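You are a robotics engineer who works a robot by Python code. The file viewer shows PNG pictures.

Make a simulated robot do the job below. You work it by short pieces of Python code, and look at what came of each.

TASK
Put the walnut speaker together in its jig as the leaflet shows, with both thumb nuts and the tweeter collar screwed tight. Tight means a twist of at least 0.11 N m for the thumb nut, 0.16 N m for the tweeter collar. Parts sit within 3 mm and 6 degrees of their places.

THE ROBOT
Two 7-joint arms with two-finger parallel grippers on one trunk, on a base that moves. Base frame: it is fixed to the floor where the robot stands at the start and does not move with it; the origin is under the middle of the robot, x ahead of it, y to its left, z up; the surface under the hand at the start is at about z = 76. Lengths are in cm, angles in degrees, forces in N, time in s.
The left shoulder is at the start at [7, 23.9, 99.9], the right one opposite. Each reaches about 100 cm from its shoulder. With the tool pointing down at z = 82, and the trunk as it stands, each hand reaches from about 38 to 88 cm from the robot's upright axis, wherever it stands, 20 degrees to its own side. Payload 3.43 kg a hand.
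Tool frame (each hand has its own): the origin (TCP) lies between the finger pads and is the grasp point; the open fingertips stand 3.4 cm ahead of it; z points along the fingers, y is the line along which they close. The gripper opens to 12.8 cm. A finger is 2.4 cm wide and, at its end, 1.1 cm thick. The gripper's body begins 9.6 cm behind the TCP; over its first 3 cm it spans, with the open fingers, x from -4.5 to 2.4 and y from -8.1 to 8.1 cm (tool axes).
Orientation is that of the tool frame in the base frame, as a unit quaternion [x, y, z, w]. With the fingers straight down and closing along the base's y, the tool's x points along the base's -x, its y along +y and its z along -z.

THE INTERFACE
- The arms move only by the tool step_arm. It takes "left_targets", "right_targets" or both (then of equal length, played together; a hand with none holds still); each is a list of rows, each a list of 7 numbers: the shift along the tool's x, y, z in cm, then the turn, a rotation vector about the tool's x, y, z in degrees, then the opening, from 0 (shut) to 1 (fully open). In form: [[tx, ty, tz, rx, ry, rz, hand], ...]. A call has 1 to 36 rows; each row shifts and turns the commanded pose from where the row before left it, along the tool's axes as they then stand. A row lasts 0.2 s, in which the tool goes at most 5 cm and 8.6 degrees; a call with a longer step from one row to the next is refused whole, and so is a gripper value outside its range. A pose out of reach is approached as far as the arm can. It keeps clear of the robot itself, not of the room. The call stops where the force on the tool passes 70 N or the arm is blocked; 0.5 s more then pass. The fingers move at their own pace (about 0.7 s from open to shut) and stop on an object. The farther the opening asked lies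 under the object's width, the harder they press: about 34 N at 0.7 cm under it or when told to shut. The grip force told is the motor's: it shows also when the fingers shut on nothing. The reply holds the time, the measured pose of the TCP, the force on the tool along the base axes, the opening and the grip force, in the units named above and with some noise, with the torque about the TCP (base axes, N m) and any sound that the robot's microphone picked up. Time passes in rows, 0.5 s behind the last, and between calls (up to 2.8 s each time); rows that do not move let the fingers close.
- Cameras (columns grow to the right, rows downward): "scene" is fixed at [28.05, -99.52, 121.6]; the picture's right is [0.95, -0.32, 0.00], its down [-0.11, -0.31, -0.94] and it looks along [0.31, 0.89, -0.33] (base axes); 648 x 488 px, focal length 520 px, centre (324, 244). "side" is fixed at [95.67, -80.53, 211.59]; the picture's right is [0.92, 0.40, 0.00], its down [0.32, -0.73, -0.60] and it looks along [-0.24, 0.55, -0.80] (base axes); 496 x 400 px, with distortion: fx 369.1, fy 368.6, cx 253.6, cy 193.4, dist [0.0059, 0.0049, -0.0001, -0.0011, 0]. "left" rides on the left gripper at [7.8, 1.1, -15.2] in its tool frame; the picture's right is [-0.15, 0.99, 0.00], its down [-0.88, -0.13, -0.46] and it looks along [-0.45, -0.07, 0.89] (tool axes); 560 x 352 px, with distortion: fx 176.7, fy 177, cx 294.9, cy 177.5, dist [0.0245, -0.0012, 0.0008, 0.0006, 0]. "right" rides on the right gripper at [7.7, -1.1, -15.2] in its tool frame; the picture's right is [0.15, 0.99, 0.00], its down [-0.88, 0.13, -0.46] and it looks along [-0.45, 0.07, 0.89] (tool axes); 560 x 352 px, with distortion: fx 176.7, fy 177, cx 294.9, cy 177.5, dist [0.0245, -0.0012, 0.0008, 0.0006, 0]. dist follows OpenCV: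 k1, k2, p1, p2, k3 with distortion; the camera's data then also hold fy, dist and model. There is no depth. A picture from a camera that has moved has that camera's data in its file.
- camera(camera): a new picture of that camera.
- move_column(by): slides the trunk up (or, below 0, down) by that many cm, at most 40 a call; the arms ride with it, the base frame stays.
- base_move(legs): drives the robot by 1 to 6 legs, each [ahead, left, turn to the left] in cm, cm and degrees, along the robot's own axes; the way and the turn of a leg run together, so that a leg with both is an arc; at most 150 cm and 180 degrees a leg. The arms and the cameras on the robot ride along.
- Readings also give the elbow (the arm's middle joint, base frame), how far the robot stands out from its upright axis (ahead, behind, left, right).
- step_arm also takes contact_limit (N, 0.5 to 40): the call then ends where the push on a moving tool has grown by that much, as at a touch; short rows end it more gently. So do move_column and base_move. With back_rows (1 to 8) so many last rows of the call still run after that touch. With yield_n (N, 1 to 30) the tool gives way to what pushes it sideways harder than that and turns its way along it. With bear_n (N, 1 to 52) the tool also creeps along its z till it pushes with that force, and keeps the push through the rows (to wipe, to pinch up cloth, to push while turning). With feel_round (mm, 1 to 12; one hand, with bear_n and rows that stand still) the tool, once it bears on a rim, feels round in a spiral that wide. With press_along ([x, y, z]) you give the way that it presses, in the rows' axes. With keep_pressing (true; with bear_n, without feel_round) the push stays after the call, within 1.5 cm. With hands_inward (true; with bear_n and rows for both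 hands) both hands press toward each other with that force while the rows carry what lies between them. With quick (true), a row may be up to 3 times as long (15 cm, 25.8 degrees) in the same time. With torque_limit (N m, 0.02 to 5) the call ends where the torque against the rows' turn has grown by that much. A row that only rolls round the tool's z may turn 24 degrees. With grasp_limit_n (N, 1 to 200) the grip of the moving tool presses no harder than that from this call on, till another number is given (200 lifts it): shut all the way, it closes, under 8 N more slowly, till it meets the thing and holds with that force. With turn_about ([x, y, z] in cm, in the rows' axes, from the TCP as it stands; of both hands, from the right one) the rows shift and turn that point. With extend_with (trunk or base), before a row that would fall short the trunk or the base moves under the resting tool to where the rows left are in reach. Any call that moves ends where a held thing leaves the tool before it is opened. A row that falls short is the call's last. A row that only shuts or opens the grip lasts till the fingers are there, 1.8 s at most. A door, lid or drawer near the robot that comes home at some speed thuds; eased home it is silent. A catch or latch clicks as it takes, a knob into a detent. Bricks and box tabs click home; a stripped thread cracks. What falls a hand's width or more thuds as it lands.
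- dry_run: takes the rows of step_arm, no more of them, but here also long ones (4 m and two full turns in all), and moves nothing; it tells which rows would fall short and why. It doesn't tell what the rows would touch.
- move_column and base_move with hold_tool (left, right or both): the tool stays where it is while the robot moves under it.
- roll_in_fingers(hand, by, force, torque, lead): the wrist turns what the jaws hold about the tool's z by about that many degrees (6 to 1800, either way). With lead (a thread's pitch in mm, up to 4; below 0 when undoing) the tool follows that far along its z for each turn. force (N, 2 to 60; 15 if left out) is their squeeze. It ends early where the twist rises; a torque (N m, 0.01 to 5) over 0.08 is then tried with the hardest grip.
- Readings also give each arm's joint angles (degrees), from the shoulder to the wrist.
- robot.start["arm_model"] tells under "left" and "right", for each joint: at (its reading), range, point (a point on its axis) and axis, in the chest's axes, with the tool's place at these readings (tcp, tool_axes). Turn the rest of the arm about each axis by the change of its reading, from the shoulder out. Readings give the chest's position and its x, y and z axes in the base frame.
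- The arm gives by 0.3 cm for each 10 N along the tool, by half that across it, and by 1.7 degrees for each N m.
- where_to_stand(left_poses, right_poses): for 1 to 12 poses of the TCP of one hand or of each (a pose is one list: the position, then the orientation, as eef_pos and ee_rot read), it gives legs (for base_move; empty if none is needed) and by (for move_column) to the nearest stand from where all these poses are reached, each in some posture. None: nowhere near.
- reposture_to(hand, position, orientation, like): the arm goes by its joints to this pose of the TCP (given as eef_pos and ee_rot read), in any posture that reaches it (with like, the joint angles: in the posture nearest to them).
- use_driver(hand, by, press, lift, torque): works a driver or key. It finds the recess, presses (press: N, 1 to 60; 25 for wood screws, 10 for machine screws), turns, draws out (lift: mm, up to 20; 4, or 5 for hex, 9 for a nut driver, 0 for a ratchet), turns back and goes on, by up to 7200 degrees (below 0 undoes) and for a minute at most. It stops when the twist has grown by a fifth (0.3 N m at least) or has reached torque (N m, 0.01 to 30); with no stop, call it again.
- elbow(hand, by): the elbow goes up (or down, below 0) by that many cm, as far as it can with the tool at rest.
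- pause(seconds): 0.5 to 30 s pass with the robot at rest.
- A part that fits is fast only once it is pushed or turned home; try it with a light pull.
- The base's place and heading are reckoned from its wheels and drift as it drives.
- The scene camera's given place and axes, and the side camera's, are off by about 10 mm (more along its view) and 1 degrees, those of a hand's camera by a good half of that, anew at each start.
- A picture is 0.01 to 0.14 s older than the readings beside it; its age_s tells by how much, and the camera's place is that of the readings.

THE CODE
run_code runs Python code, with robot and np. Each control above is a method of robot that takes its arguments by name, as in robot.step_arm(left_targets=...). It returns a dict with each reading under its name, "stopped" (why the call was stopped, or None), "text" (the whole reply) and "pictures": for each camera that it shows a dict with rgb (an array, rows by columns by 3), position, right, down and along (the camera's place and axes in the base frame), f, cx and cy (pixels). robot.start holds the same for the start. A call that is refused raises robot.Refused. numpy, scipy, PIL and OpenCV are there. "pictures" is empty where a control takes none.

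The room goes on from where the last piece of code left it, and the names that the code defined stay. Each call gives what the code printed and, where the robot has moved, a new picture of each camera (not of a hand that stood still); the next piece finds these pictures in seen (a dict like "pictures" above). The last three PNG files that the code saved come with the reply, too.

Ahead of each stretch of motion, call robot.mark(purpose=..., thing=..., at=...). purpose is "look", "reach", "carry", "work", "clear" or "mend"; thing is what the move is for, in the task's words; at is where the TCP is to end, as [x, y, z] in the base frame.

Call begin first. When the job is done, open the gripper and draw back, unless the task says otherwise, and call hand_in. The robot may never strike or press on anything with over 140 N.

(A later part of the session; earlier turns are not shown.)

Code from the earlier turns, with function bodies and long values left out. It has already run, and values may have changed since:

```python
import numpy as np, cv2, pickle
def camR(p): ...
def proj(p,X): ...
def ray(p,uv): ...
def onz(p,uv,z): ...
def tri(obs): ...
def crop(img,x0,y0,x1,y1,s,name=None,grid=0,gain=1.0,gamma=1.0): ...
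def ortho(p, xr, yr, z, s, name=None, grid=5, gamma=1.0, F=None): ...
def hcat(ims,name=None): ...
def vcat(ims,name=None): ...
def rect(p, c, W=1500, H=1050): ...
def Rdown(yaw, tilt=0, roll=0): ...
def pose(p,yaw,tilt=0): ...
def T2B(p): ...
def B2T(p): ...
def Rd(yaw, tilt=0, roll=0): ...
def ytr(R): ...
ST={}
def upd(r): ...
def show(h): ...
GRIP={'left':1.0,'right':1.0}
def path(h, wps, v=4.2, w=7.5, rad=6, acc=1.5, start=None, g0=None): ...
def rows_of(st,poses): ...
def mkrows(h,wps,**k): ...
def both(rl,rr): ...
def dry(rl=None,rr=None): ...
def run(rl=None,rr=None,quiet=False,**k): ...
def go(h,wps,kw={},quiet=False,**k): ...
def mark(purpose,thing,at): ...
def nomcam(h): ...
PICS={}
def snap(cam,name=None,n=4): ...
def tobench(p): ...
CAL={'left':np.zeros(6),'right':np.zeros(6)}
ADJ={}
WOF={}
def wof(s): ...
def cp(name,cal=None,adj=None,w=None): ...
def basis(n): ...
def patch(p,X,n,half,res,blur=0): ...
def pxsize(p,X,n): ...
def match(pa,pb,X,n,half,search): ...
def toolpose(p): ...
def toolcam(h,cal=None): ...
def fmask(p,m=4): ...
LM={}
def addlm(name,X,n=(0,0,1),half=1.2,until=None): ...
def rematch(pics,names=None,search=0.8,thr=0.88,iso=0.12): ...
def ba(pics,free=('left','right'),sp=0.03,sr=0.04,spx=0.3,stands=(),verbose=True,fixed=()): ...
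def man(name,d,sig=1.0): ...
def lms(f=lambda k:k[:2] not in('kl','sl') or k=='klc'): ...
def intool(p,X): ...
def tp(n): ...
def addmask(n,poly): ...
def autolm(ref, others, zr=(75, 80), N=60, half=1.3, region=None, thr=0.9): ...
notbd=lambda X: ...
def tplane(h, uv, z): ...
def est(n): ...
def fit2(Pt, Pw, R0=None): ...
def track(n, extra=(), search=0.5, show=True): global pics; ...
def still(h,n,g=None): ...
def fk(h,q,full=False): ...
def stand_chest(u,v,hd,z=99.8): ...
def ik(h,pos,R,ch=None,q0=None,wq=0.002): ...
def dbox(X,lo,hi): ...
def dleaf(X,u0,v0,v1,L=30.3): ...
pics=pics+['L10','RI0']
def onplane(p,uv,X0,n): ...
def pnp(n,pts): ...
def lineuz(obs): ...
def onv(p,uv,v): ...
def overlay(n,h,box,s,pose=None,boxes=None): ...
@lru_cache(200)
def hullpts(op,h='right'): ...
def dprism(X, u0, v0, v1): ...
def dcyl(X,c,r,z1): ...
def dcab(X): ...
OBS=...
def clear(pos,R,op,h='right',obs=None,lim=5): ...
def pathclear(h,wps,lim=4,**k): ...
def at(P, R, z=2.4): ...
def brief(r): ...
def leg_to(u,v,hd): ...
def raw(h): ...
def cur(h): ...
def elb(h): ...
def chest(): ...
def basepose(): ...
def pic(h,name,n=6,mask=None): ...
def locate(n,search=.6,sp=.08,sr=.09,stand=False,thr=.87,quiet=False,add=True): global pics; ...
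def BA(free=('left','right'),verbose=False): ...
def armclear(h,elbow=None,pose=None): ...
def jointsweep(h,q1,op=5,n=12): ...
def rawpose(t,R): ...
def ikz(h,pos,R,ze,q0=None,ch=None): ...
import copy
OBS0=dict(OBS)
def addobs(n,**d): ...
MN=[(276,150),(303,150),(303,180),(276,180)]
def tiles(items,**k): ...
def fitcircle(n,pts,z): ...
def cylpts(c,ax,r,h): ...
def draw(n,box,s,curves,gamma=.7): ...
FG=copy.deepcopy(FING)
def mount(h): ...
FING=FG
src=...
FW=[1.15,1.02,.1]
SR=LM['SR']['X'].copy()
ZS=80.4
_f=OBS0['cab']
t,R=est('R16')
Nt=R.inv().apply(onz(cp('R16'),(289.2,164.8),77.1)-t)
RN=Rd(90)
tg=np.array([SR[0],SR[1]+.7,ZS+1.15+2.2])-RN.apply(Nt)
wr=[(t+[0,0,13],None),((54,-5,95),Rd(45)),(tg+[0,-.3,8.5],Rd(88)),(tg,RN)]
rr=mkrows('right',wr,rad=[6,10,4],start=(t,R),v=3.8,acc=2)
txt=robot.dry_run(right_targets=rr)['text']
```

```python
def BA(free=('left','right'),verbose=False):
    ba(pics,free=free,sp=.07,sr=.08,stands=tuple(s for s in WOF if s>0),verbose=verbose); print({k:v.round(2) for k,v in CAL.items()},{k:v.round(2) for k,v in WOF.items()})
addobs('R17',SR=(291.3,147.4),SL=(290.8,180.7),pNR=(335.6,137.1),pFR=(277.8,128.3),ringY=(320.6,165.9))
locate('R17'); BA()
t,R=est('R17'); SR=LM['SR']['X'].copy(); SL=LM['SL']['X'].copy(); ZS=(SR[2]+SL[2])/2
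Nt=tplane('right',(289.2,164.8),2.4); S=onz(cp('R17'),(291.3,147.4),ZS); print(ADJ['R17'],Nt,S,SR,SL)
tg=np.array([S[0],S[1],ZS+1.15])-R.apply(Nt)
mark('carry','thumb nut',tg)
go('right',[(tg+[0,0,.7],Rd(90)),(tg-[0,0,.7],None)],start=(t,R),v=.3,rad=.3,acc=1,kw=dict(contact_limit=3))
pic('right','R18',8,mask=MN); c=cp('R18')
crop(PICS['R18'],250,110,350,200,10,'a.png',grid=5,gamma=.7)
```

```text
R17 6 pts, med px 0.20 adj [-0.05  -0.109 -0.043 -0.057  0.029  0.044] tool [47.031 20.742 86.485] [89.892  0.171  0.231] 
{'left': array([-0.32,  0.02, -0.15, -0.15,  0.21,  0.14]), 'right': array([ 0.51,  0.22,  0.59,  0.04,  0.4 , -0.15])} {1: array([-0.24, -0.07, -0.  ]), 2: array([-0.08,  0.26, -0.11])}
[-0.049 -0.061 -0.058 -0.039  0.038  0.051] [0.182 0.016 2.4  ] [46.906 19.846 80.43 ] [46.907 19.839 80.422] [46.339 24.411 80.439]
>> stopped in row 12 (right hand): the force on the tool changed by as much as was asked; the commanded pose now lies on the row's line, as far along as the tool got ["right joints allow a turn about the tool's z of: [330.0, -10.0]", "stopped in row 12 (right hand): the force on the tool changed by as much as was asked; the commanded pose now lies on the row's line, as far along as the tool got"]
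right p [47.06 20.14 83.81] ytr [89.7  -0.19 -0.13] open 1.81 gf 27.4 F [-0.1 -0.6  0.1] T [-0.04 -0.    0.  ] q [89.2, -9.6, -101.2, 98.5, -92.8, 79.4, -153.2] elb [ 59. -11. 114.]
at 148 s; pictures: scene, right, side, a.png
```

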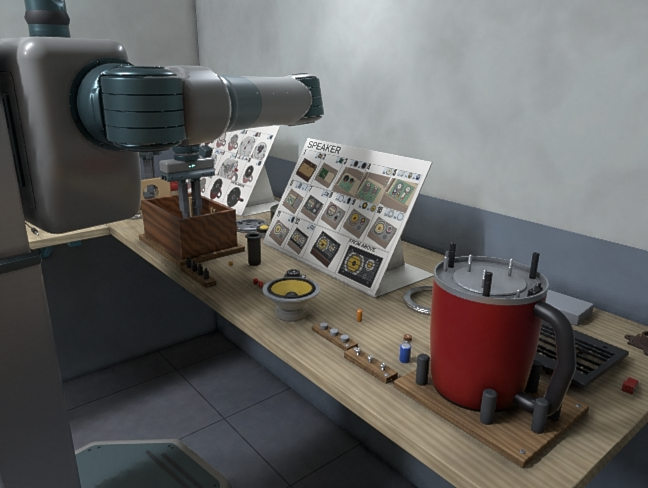

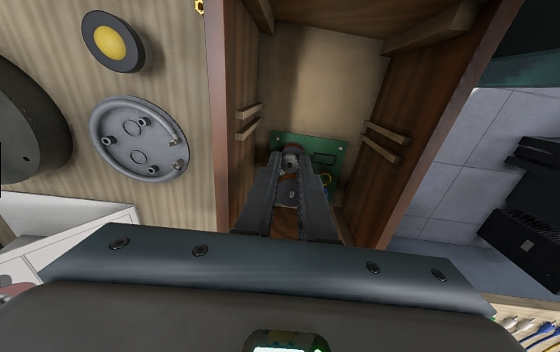

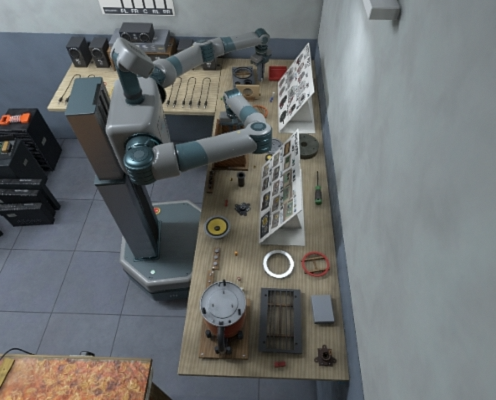

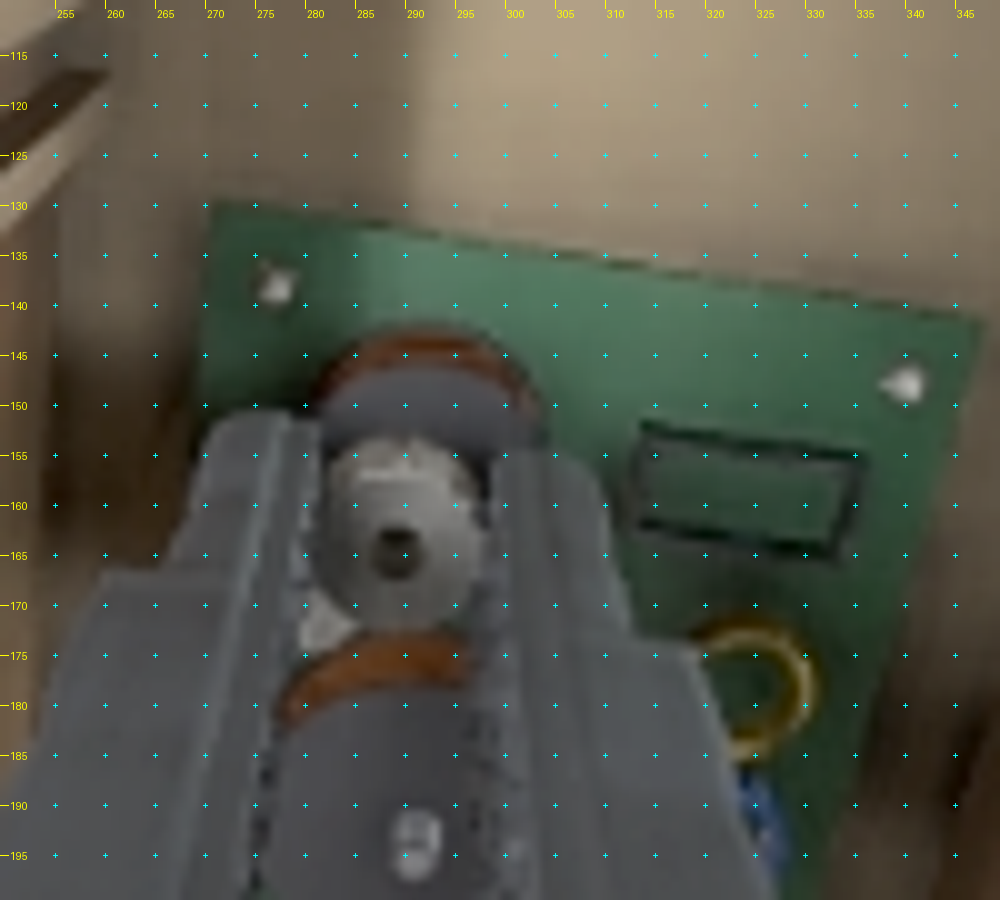

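```python
addobs('R18',SL=(290.9,195.2),pNR=(340.2,148.1),pFR=(277.3,138.4),ringY=(323.8,178.4))
t,R=locate('R18'); print('nut top',t+R.apply(Nt),'stud',SR)
print(fitcircle('R18',[(281,152),(285,147.8),(291,146.3),(298,147.5),(303,152),(304.3,156)],79.9))
print(fitcircle('R17',[(279.6,145),(283,136.8),(291,133.7),(299.5,137),(303.3,145.5),(300,153.8)],79.9))
```

```text
R18 5 pts, med px 0.36 adj [-0.024 -0.118  0.072 -0.037 -0.003  0.005] tool [47.142 20.246 83.809] [89.815 -0.139 -0.201] 
nut top [47.134 20.058 81.409] stud [46.907 19.839 80.422]
(array([46.888, 19.871]), np.float64(1.4198769192661513))
(array([46.903, 19.807]), np.float64(1.486988138796706))
at 148 s; pictures: none, as the robot has not moved
```

```python
d=np.array([SR[0],SR[1],0])-(t+R.apply(Nt))*[1,1,0]; print(d)
mark('carry','thumb nut',t+d)
def shift(h,R,d,g=None): return list(map(float,np.r_[R.inv().apply(d),0,0,0,GRIP[h] if g is None else g]))
run(None,[shift('right',R,[0,0,.15]),shift('right',R,d*.5),shift('right',R,d*.5)],quiet=True)
r=run(None,still('right',4),bear_n=4); print([l for l in r['text'].split('\n') if 'mean' in l and 'right' in l])
pic('right','R19',8,mask=MN); c=cp('R19')
a=crop(PICS['R19'],250,110,350,200,10,grid=5,gamma=.7); a.save('a.png')
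```

```text
[-0.227 -0.219  0.   ]
>> None ["right joints allow a turn about the tool's z of: [330.0, -10.0]"]
right p [46.84 20.07 83.58] ytr [89.7  -0.19 -0.13] open 1.81 gf 27.1 F [-0.4  1.2  0.8] T [ 0.03  0.02 -0.01] q [89.0, -9.5, -101.5, 99.0, -93.1, 79.2, -152.7] elb [ 58. -11. 114.]
['right_mean force: [0.09, 0.2, 0.12]']
at 149 s; pictures: scene, right, side, a.png
```

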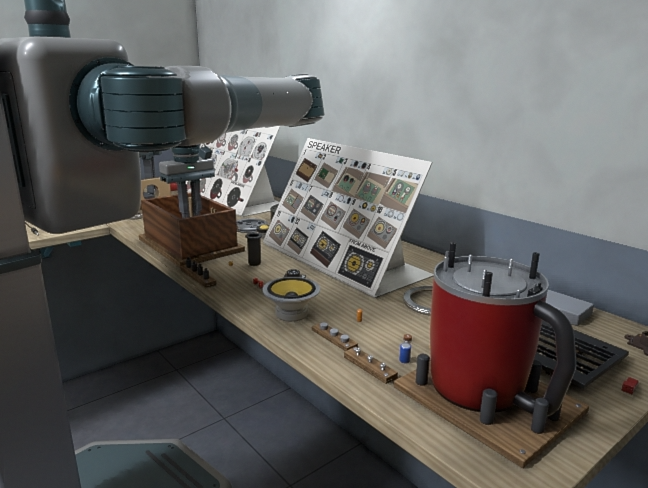

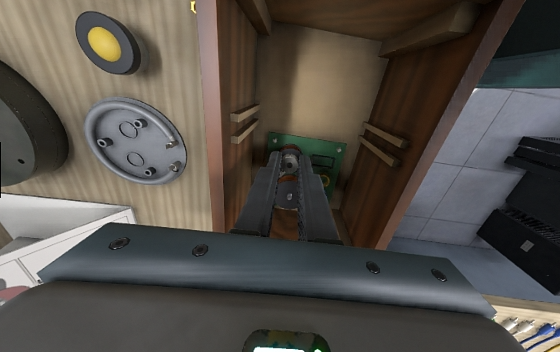

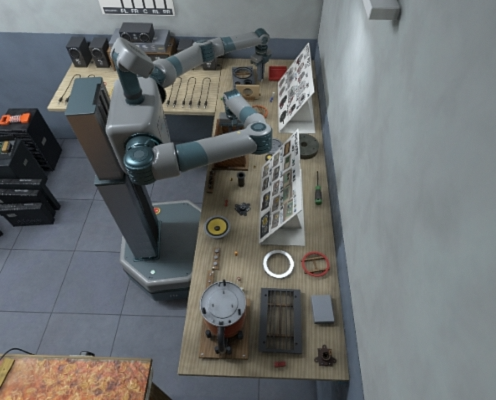

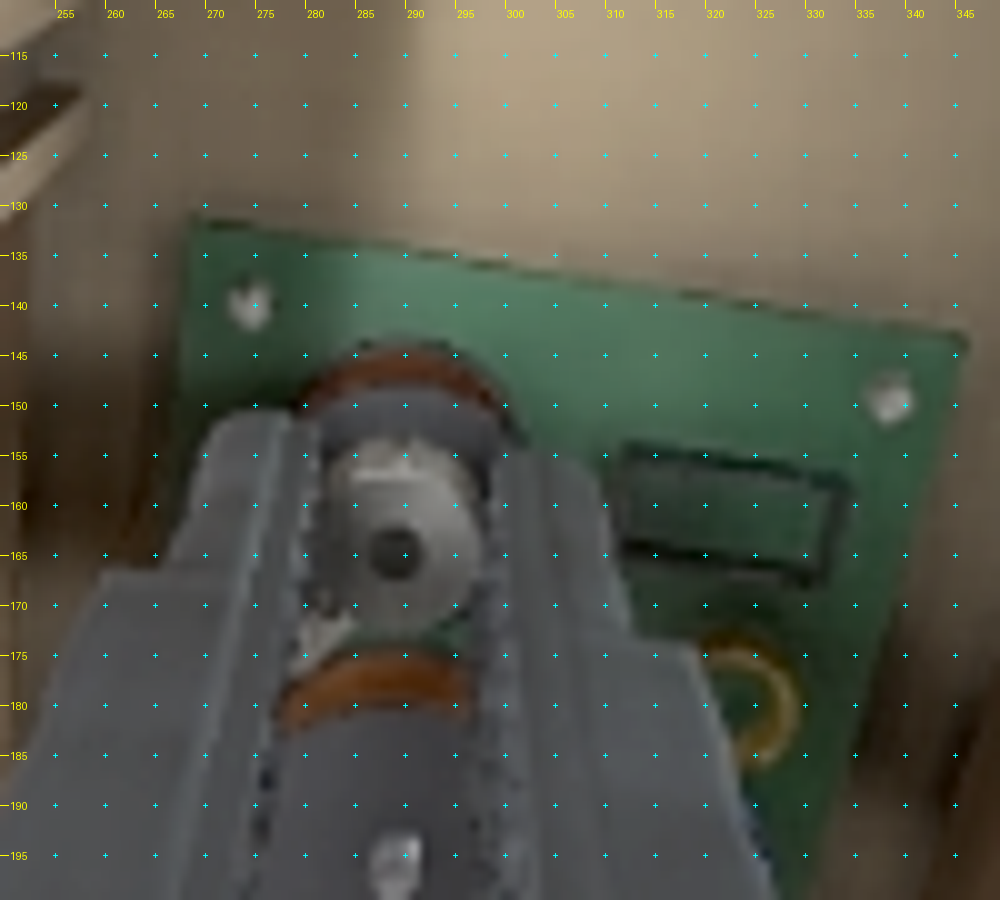

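```python
addobs('R19',SL=(289.0,197.2),pNR=(338.5,149.7),pFR=(274.6,140.1),ringY=(322.2,180.3))
t,R=locate('R19'); print('nut top',t+R.apply(Nt))
def meanF(r,h): return np.round(B2T(r[h+'_mean force']),2) if h+'_mean force' in r else None
mark('work','thumb nut',t)
r=run(None,still('right',5),bear_n=4); print(meanF(r,'right'))
pic('right','R20',8,mask=MN)
crop(PICS['R20'],250,110,350,205,10,'a.png',grid=5,gamma=.7)
```

```text
R19 5 pts, med px 0.17 adj [-0.105 -0.088  0.039 -0.033  0.049 -0.003] tool [46.932 20.056 83.557] [89.812 -0.008 -0.058] 
nut top [46.919 19.874 81.157]
>> None ["right joints allow a turn about the tool's z of: [330.0, -10.0]"]
right p [46.83 20.07 83.58] ytr [89.7  -0.19 -0.13] open 1.81 gf 27.0 F [ 0.1 -0.   2.5] T [-0.04  0.03 -0.01] q [89.0, -9.5, -101.5, 98.9, -93.1, 79.2, -152.8] elb [ 58. -11. 114.]
[-0.03 -0.5   3.9 ]
at 151 s; pictures: scene, side, a.png
```

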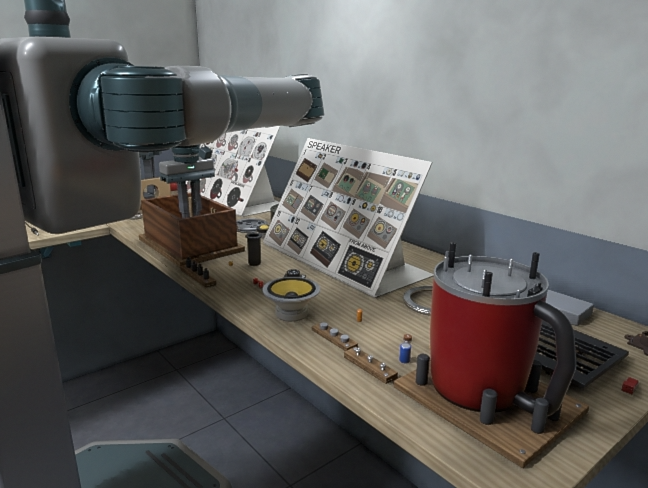

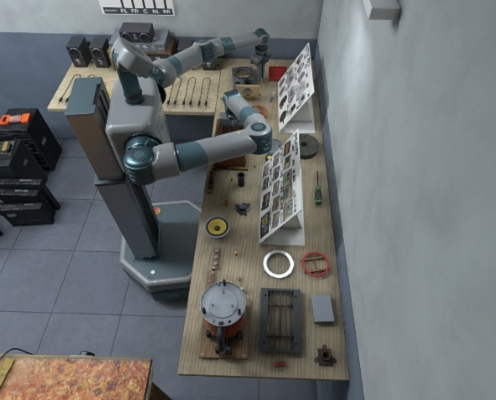

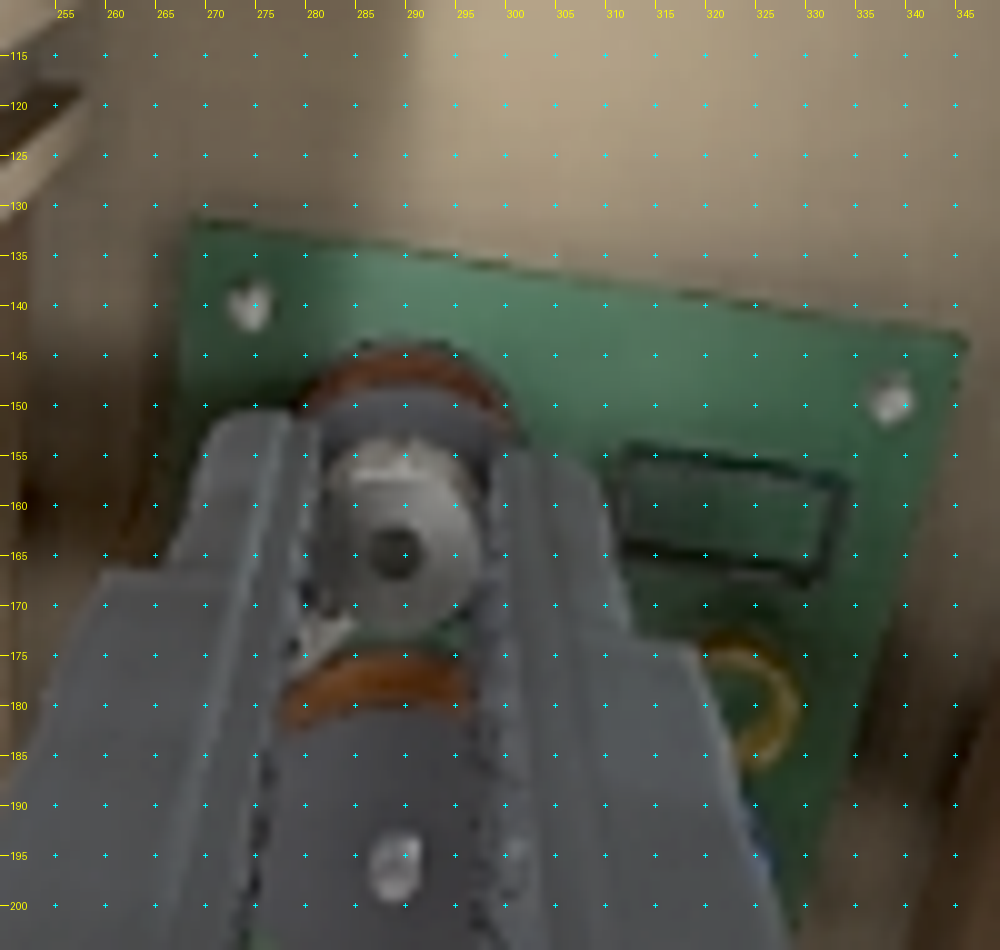

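```python
def turn(h,deg,step,g=None): 
    n=int(np.ceil(abs(deg)/step)); return [[0,0,0,0,0,deg/n,GRIP[h] if g is None else g]]*n
mark('work','thumb nut',t)
r=run(None,turn('right',180,12)+still('right',2),bear_n=4,torque_limit=0.14,turn_about=[0.18,0.015,2.4]); print(meanF(r,'right'))
pic('right','R21',8,mask=MN)
crop(PICS['R21'],230,90,350,205,9,'a.png',grid=5,gamma=.7)
```

```text
>> None ["right joints allow a turn about the tool's z of: [150.0, -190.0]"]
right p [46.91 19.75 83.41] ytr [-90.3  -0.    0. ] open 1.78 gf 27.0 F [0.  1.7 2.2] T [ 0.07 -0.03  0.03] q [84.5, -8.3, -97.3, 99.5, -96.8, 84.5, 26.9] elb [ 59. -12. 111.]
[0.82 0.86 3.96]
at 154 s; pictures: scene, right, side, a.png
```

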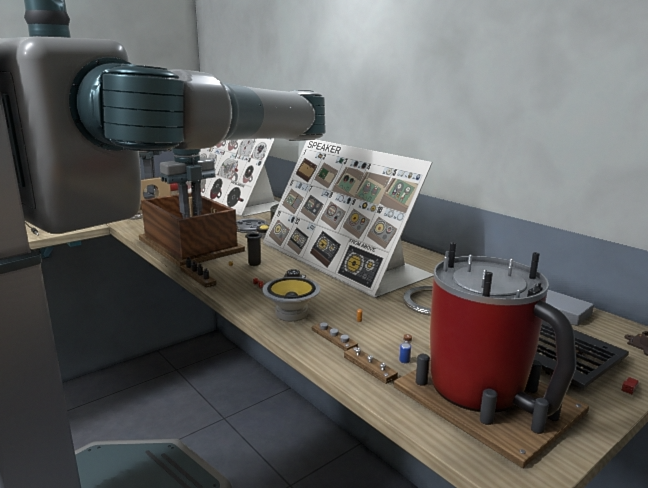

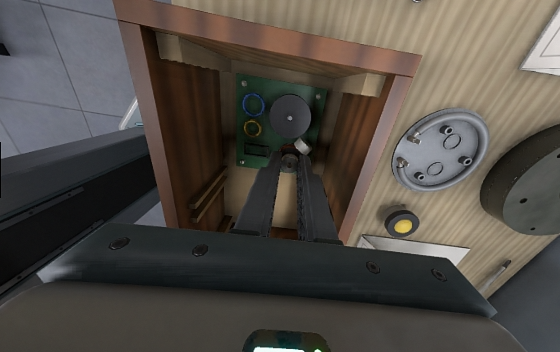

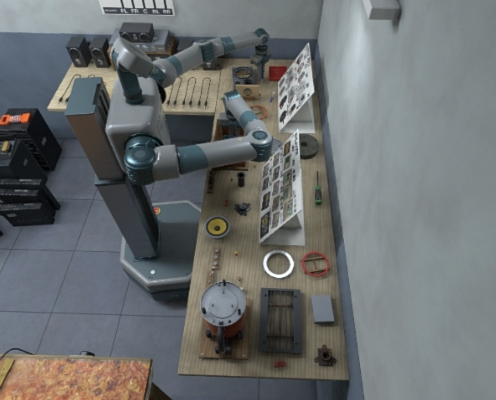

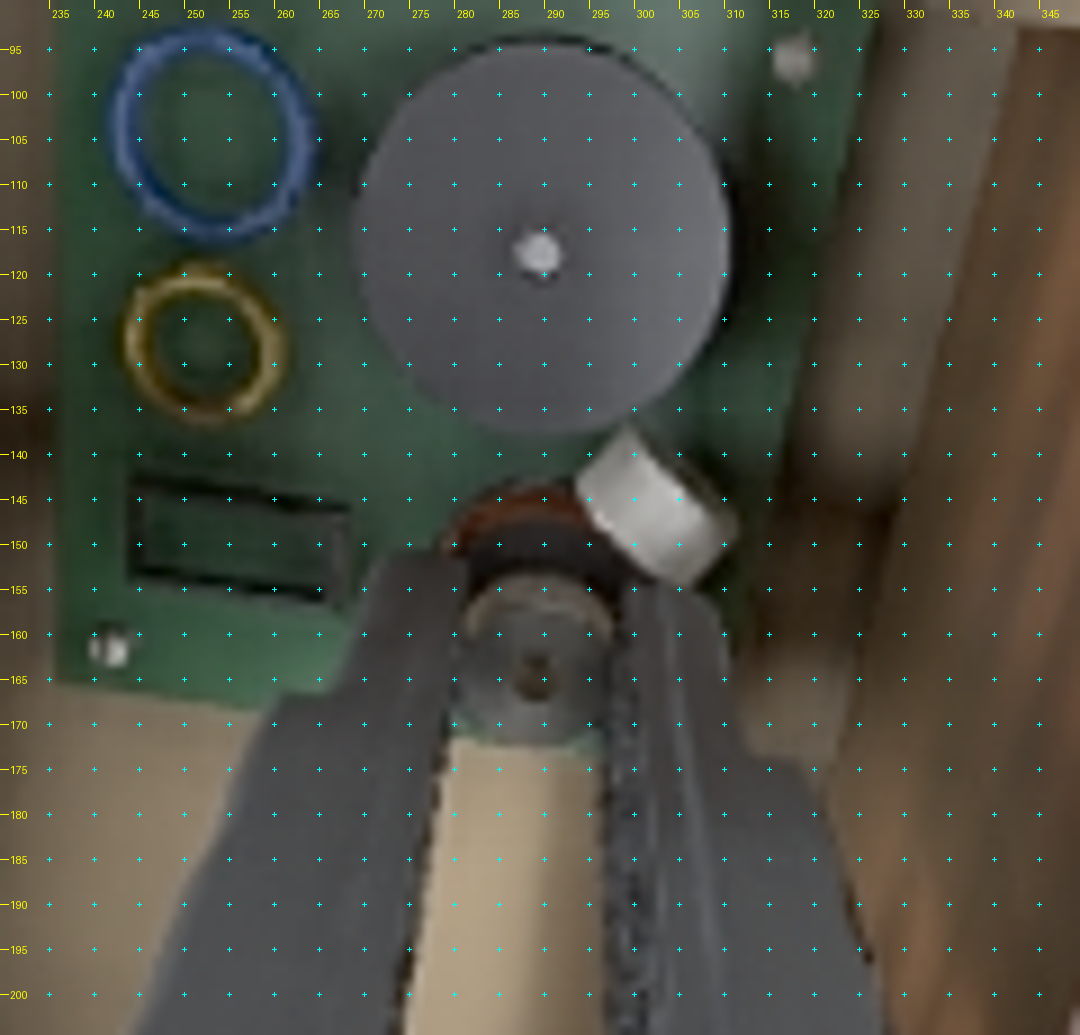

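```python
addobs('R21',SL=(289.5,117.7),pNR=(242.2,162),ringY=(252.0,127.7),ringB=(253.1,104.4))
t,R=locate('R21'); print('nut top',t+R.apply(Nt))
r=run(None,turn('right',135,9)+still('right',2),bear_n=4,torque_limit=0.14,turn_about=[0.18,0.015,2.4]); print(meanF(r,'right'))
pic('right','R22',8,mask=MN); locate('R22')
crop(PICS['R22'],230,90,350,205,9,'a.png',grid=5,gamma=.7)
```

```text
R21 7 pts, med px 0.22 adj [-0.058  0.028 -0.02   0.045  0.032 -0.062] tool [46.919 19.633 83.511] [-90.227   0.074   0.039] 
nut top [46.936 19.812 81.111]
>> None ["right joints allow a turn about the tool's z of: [20.0, -330.0]"]
right p [46.84 20.06 83.33] ytr [134.54  -0.25   0.07] open 1.77 gf 26.8 F [-0.3 -0.5  3.3] T [0.02 0.03 0.01] q [77.8, -8.3, -91.0, 99.1, -102.1, 92.7, 160.7] elb [ 58. -12. 106.]
[0.34 0.32 3.38]
R22 3 pts, med px 1.00 adj [ 0.073 -0.028 -0.024 -0.038  0.007  0.009] tool [46.812 19.966 83.407] [134.723  -0.073   0.08 ]
at 158 s; pictures: scene, right, side, a.png
```

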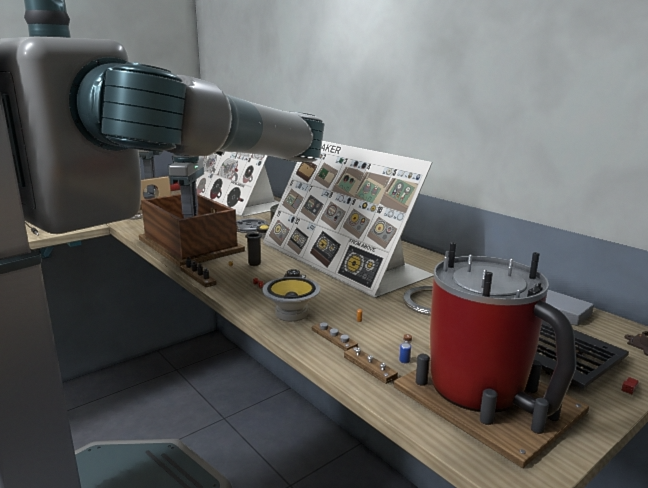

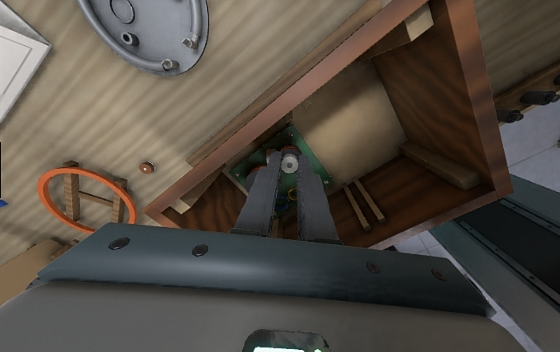

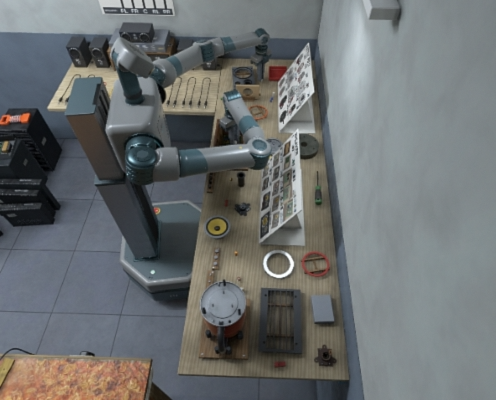

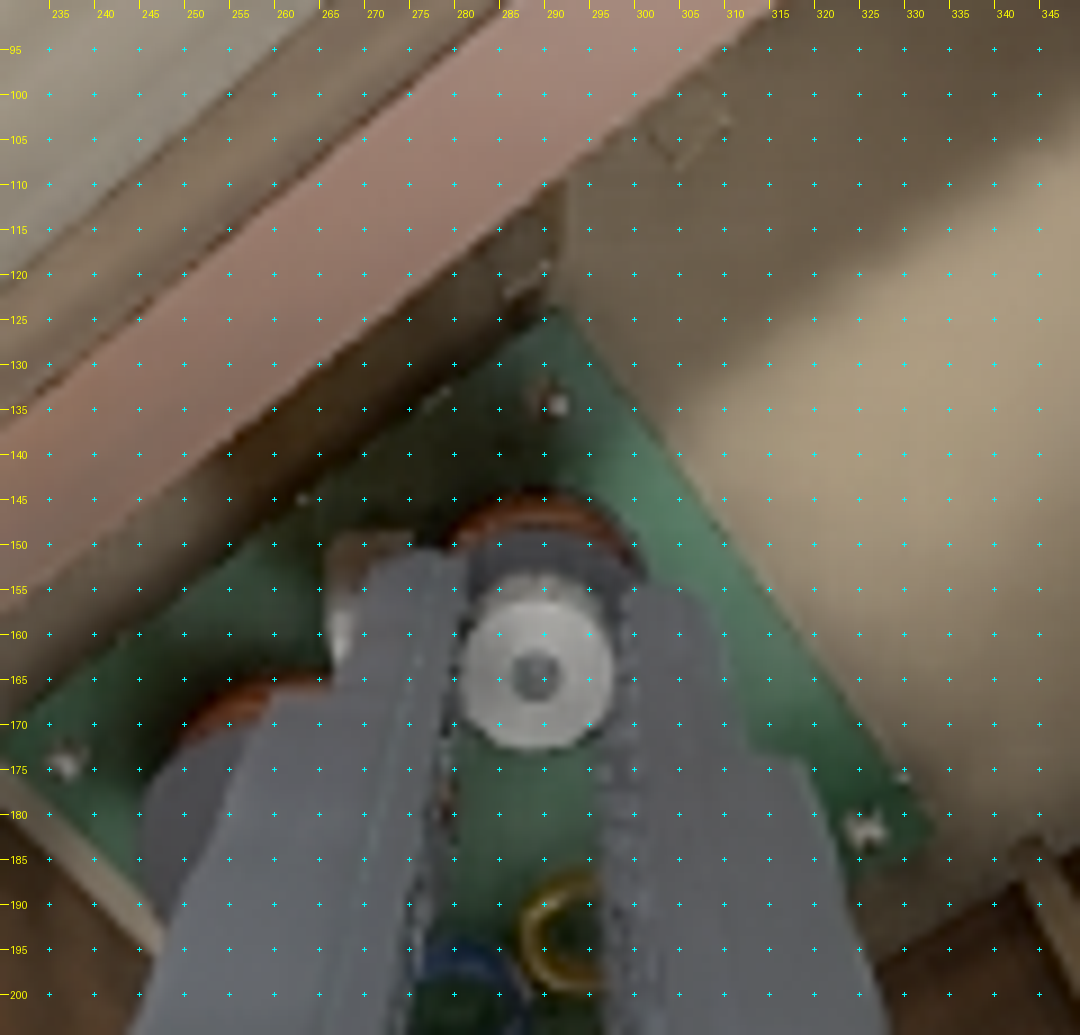

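```python
t,R=est('R22')
r=run(None,[[0,0,-.2,0,0,0,GRIP['right']]]+still('right',3)); print(meanF(r,'right'))
```

```text
>> None ["right joints allow a turn about the tool's z of: [20.0, -330.0]"]
right p [46.84 20.05 83.34] ytr [134.65  -0.22  -0.05] open 1.77 gf 26.4 F [ 2.2  2.7 -0.2] T [ 0.08 -0.06  0.01] q [77.8, -8.2, -91.0, 99.2, -102.2, 92.7, 160.7] elb [ 58. -12. 106.]
[1.58 1.34 0.24]
at 159 s; pictures: scene, side
```

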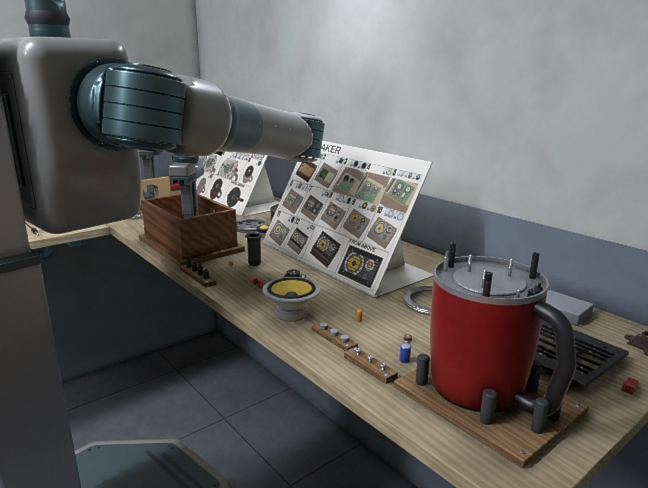

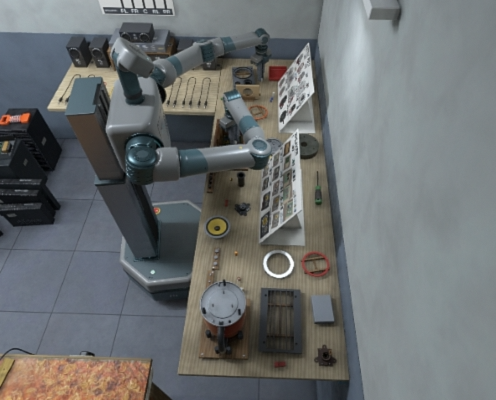

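```python
r=run(None,[[0,0,-.15,0,0,0,GRIP['right']]]+still('right',3)); print(meanF(r,'right'))
```

```text
>> None ["right joints allow a turn about the tool's z of: [20.0, -330.0]"]
right p [46.84 20.05 83.34] ytr [134.65  -0.22  -0.05] open 1.77 gf 26.6 F [ 2.1  3.  -4.5] T [ 0.13 -0.07  0.  ] q [77.8, -8.2, -91.0, 99.3, -102.2, 92.7, 160.8] elb [ 58. -12. 106.]
[ 1.8   2.57 -4.78]
at 160 s; pictures: scene, side
```

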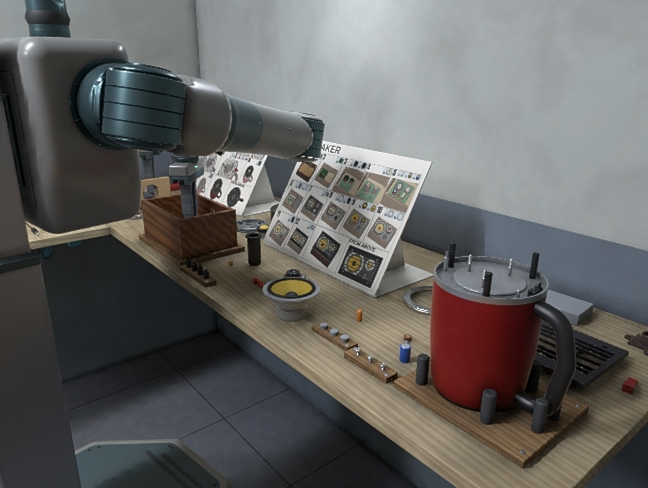

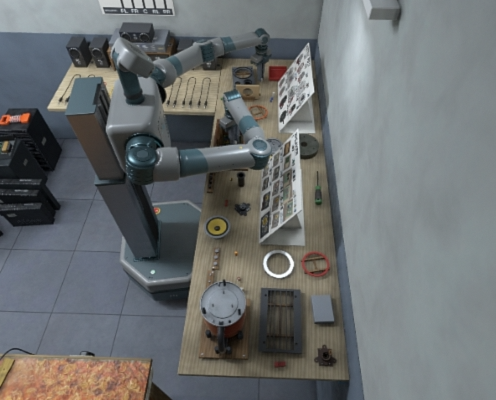

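```python
go_=.2
rr=[[0,0,0,0,0,0,go_],list(map(float,np.r_[R.inv().apply([.03,.04,.15])+[.18,.015,0],0,0,0,go_]))]+turn('right',-315,23,go_)+still('right',1,go_)
mark('work','thumb nut',cur('right')[0])
run(None,rr,quiet=True); show('right')
pic('right','R23',6,mask=MN)
run(None,[[0,0,0,0,0,0,.05]]+still('right',2,.05),grasp_limit_n=30)
r=run(None,turn('right',312,9)+still('right',1),bear_n=3,torque_limit=0.14); print(meanF(r,'right'))
pic('right','R24',6,mask=MN)
hcat([crop(PICS['R23'],250,120,330,200,9,grid=5,gamma=.7),crop(PICS['R24'],250,120,330,200,9,grid=5,gamma=.7)],'a.png')
```

```text
right p [46.87 19.85 83.88] ytr [89.8  -0.32  0.06] open 2.57 gf 0.1 F [ 0.1  0.1 -0.3] T [0.   0.01 0.  ] q [88.8, -9.1, -100.8, 99.1, -93.1, 79.7, -153.1] elb [ 59. -12. 114.]
>> None ["right joints allow a turn about the tool's z of: [330.0, -10.0]"]
right p [46.83 19.85 83.88] ytr [89.8  -0.22  0.13] open 1.77 gf 27.5 F [-1.6 -1.1 -0.4] T [ 0.01 -0.02 -0.02] q [88.7, -9.1, -100.8, 99.1, -93.0, 79.8, -153.1] elb [ 59. -12. 114.]
>> None ["right joints allow a turn about the tool's z of: [20.0, -330.0]"]
right p [46.88 19.76 83.7 ] ytr [137.8   -0.04   0.23] open 1.68 gf 24.2 F [-0.4 -1.8  3. ] T [ 0.07 -0.02  0.04] q [77.7, -7.9, -90.5, 99.1, -101.9, 93.0, 157.1] elb [ 58. -12. 106.]
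None
at 173 s; pictures: scene, right, side, a.png
```

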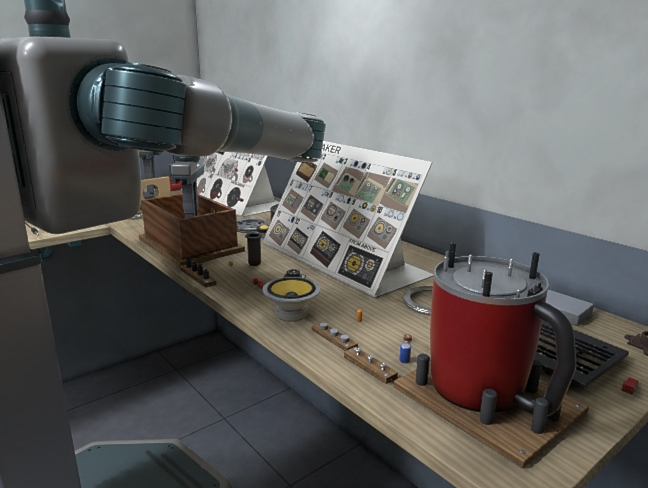

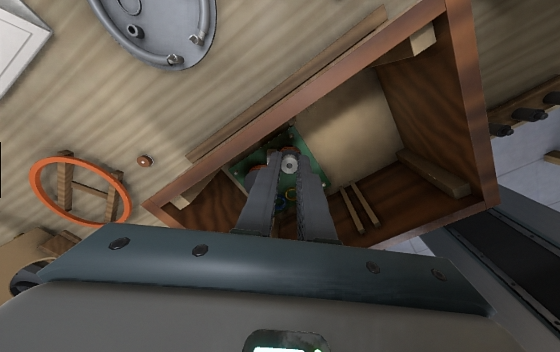

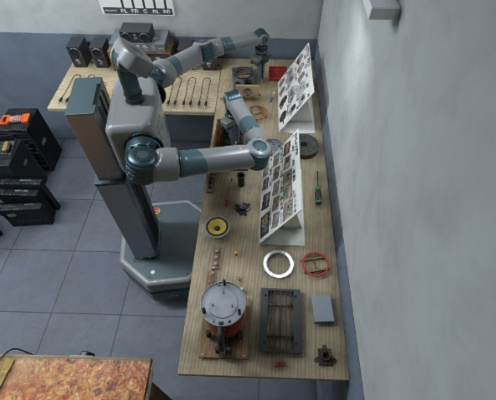

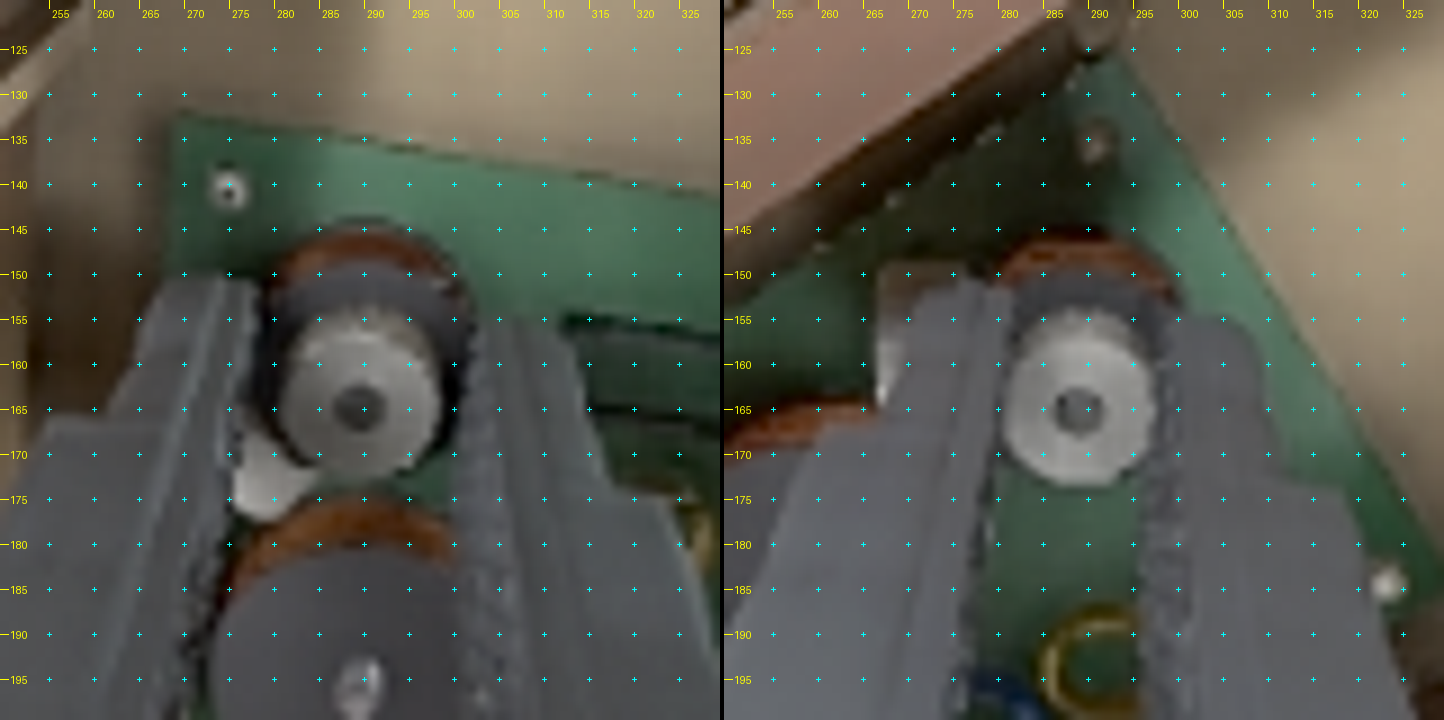

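```python
def zaxis(n,uv,C):
    p=cp(n); v=ray(p,uv); s=((np.array(C[:2])-p['position'][:2])@v[:2])/(v[:2]@v[:2]); X=p['position']+v*s; return X
addobs('R23',SL=(289.3,196.8),pFR=(274.9,141.0))
c=cp('R23'); c2=cp('R24')
tiles([('R23',proj(c,LM[k]['X'])) for k in('SL','pNR','pFR')]+[('R24',proj(c2,LM[k]['X'])) for k in('pNR','pFR','boxNRi','boxFLi','boxFL')],s=10,per=8)
for n,uv in(('R19',(289.2,164.8)),('R21',(289.2,164.8))): print(n,zaxis(n,uv,SR))
```

```text
R19 [46.922 19.84  81.238]
R21 [46.935 19.841 81.179]
at 173 s; pictures: a.png
```

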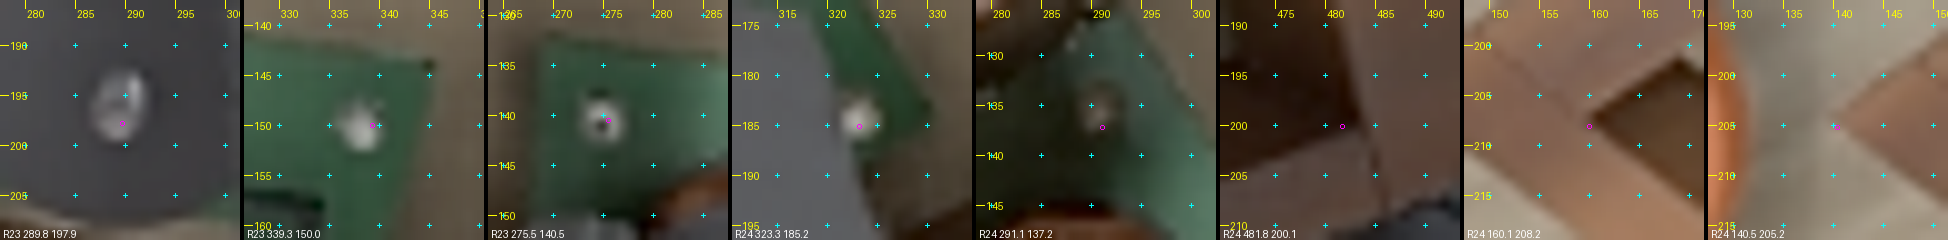

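```python
def stroke(h,zt,back,fwd,op,tl,step=8,bear=3,g=30,shut=.05):
    rows=[[0,0,0,0,0,0,op]]+turn(h,-back,23,op)+still(h,1,op)
    kw=lambda r:dict(rl=r) if h=='left' else dict(rr=r)
    run(**kw(rows),quiet=True); dz=cur(h)[0][2]-zt; print('z after winding back',cur(h)[0].round(2))
    run(**kw([[0,0,float(dz),0,0,0,op],[0,0,0,0,0,0,shut]]+still(h,2,shut)),grasp_limit_n=g,quiet=True); show(h)
    y0=ST[h+'_joint angles'][6]
    r=run(**kw(turn(h,fwd,step)),bear_n=bear,torque_limit=tl); print('turned',ST[h+'_joint angles'][6]-y0)
    return r
mark('work','thumb nut',cur('right')[0])
r=stroke('right',83.68,312,288,.2,.14)
pic('right','R25',6,mask=MN)
crop(PICS['R25'],250,120,330,200,9,'a.png',grid=5,gamma=.7)
```

```text
z after winding back [46.84 19.76 83.67]
right p [46.85 19.75 83.67] ytr [89.8 -0.   0. ] open 1.67 gf 29.5 F [-1.5 -1.1 -0.3] T [-0.05 -0.1   0.03] q [88.6, -9.0, -100.9, 99.3, -93.4, 79.6, -152.9] elb [ 58. -12. 114.]
>> None ["right joints allow a turn about the tool's z of: [40.0, -300.0]"]
right p [47.04 19.86 83.6 ] ytr [161.86   0.12   0.11] open 1.67 gf 30.1 F [ 0.7 -1.3  3.8] T [0.03 0.02 0.02] q [78.8, -8.0, -91.8, 99.1, -101.1, 91.5, 133.4] elb [ 58. -12. 107.]
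turned 286.3
at 186 s; pictures: scene, right, side, a.png
```

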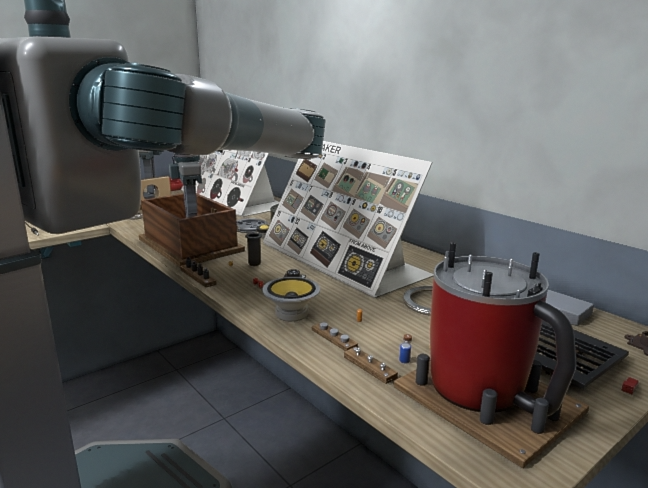

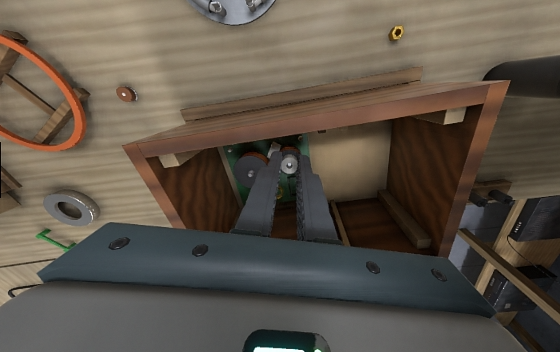

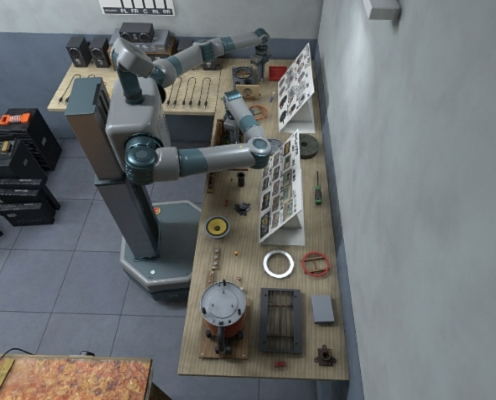

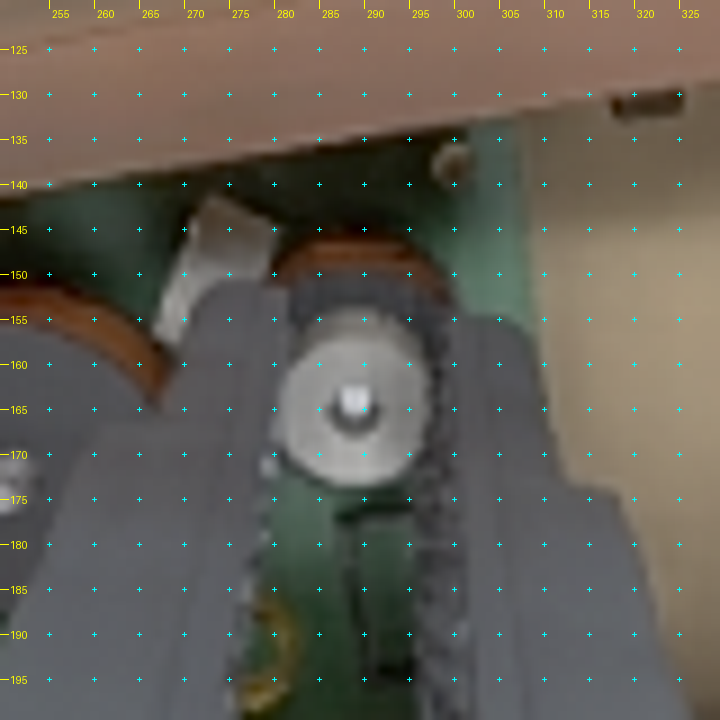

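```python
mark('work','thumb nut',cur('right')[0])
r=stroke('right',83.6,288,312,.2,.09,step=10,g=20)
pic('right','R26',6,mask=MN)
crop(PICS['R26'],250,120,330,200,9,'a.png',grid=5,gamma=.7)
```

```text
z after winding back [46.9  19.82 83.62]
right p [46.96 19.9  83.38] ytr [89.96 -0.    0.  ] open 1.8 gf 18.5 F [ 1.1  2.4 -0.2] T [ 0.01 -0.    0.02] q [88.6, -9.0, -101.1, 99.4, -93.5, 79.4, -152.9] elb [ 58. -11. 114.]
>> stopped in row 21 (right hand): the torque grew by the amount asked; the commanded pose is now the measured one ["right joints allow a turn about the tool's z of: [140.0, -210.0]", 'stopped in row 21 (right hand): the torque grew by the amount asked; the commanded pose is now the measured one']
right p [46.96 19.89 83.41] ytr [-104.84    0.27    0.39] open 1.7 gf 19.5 F [0.4 0.4 0.3] T [-0.02 -0.05 -0.07] q [82.9, -8.5, -95.8, 99.1, -98.0, 86.8, 41.2] elb [ 58. -12. 109.]
turned 194.10000000000002
at 196 s; pictures: scene, right, side, a.png
```

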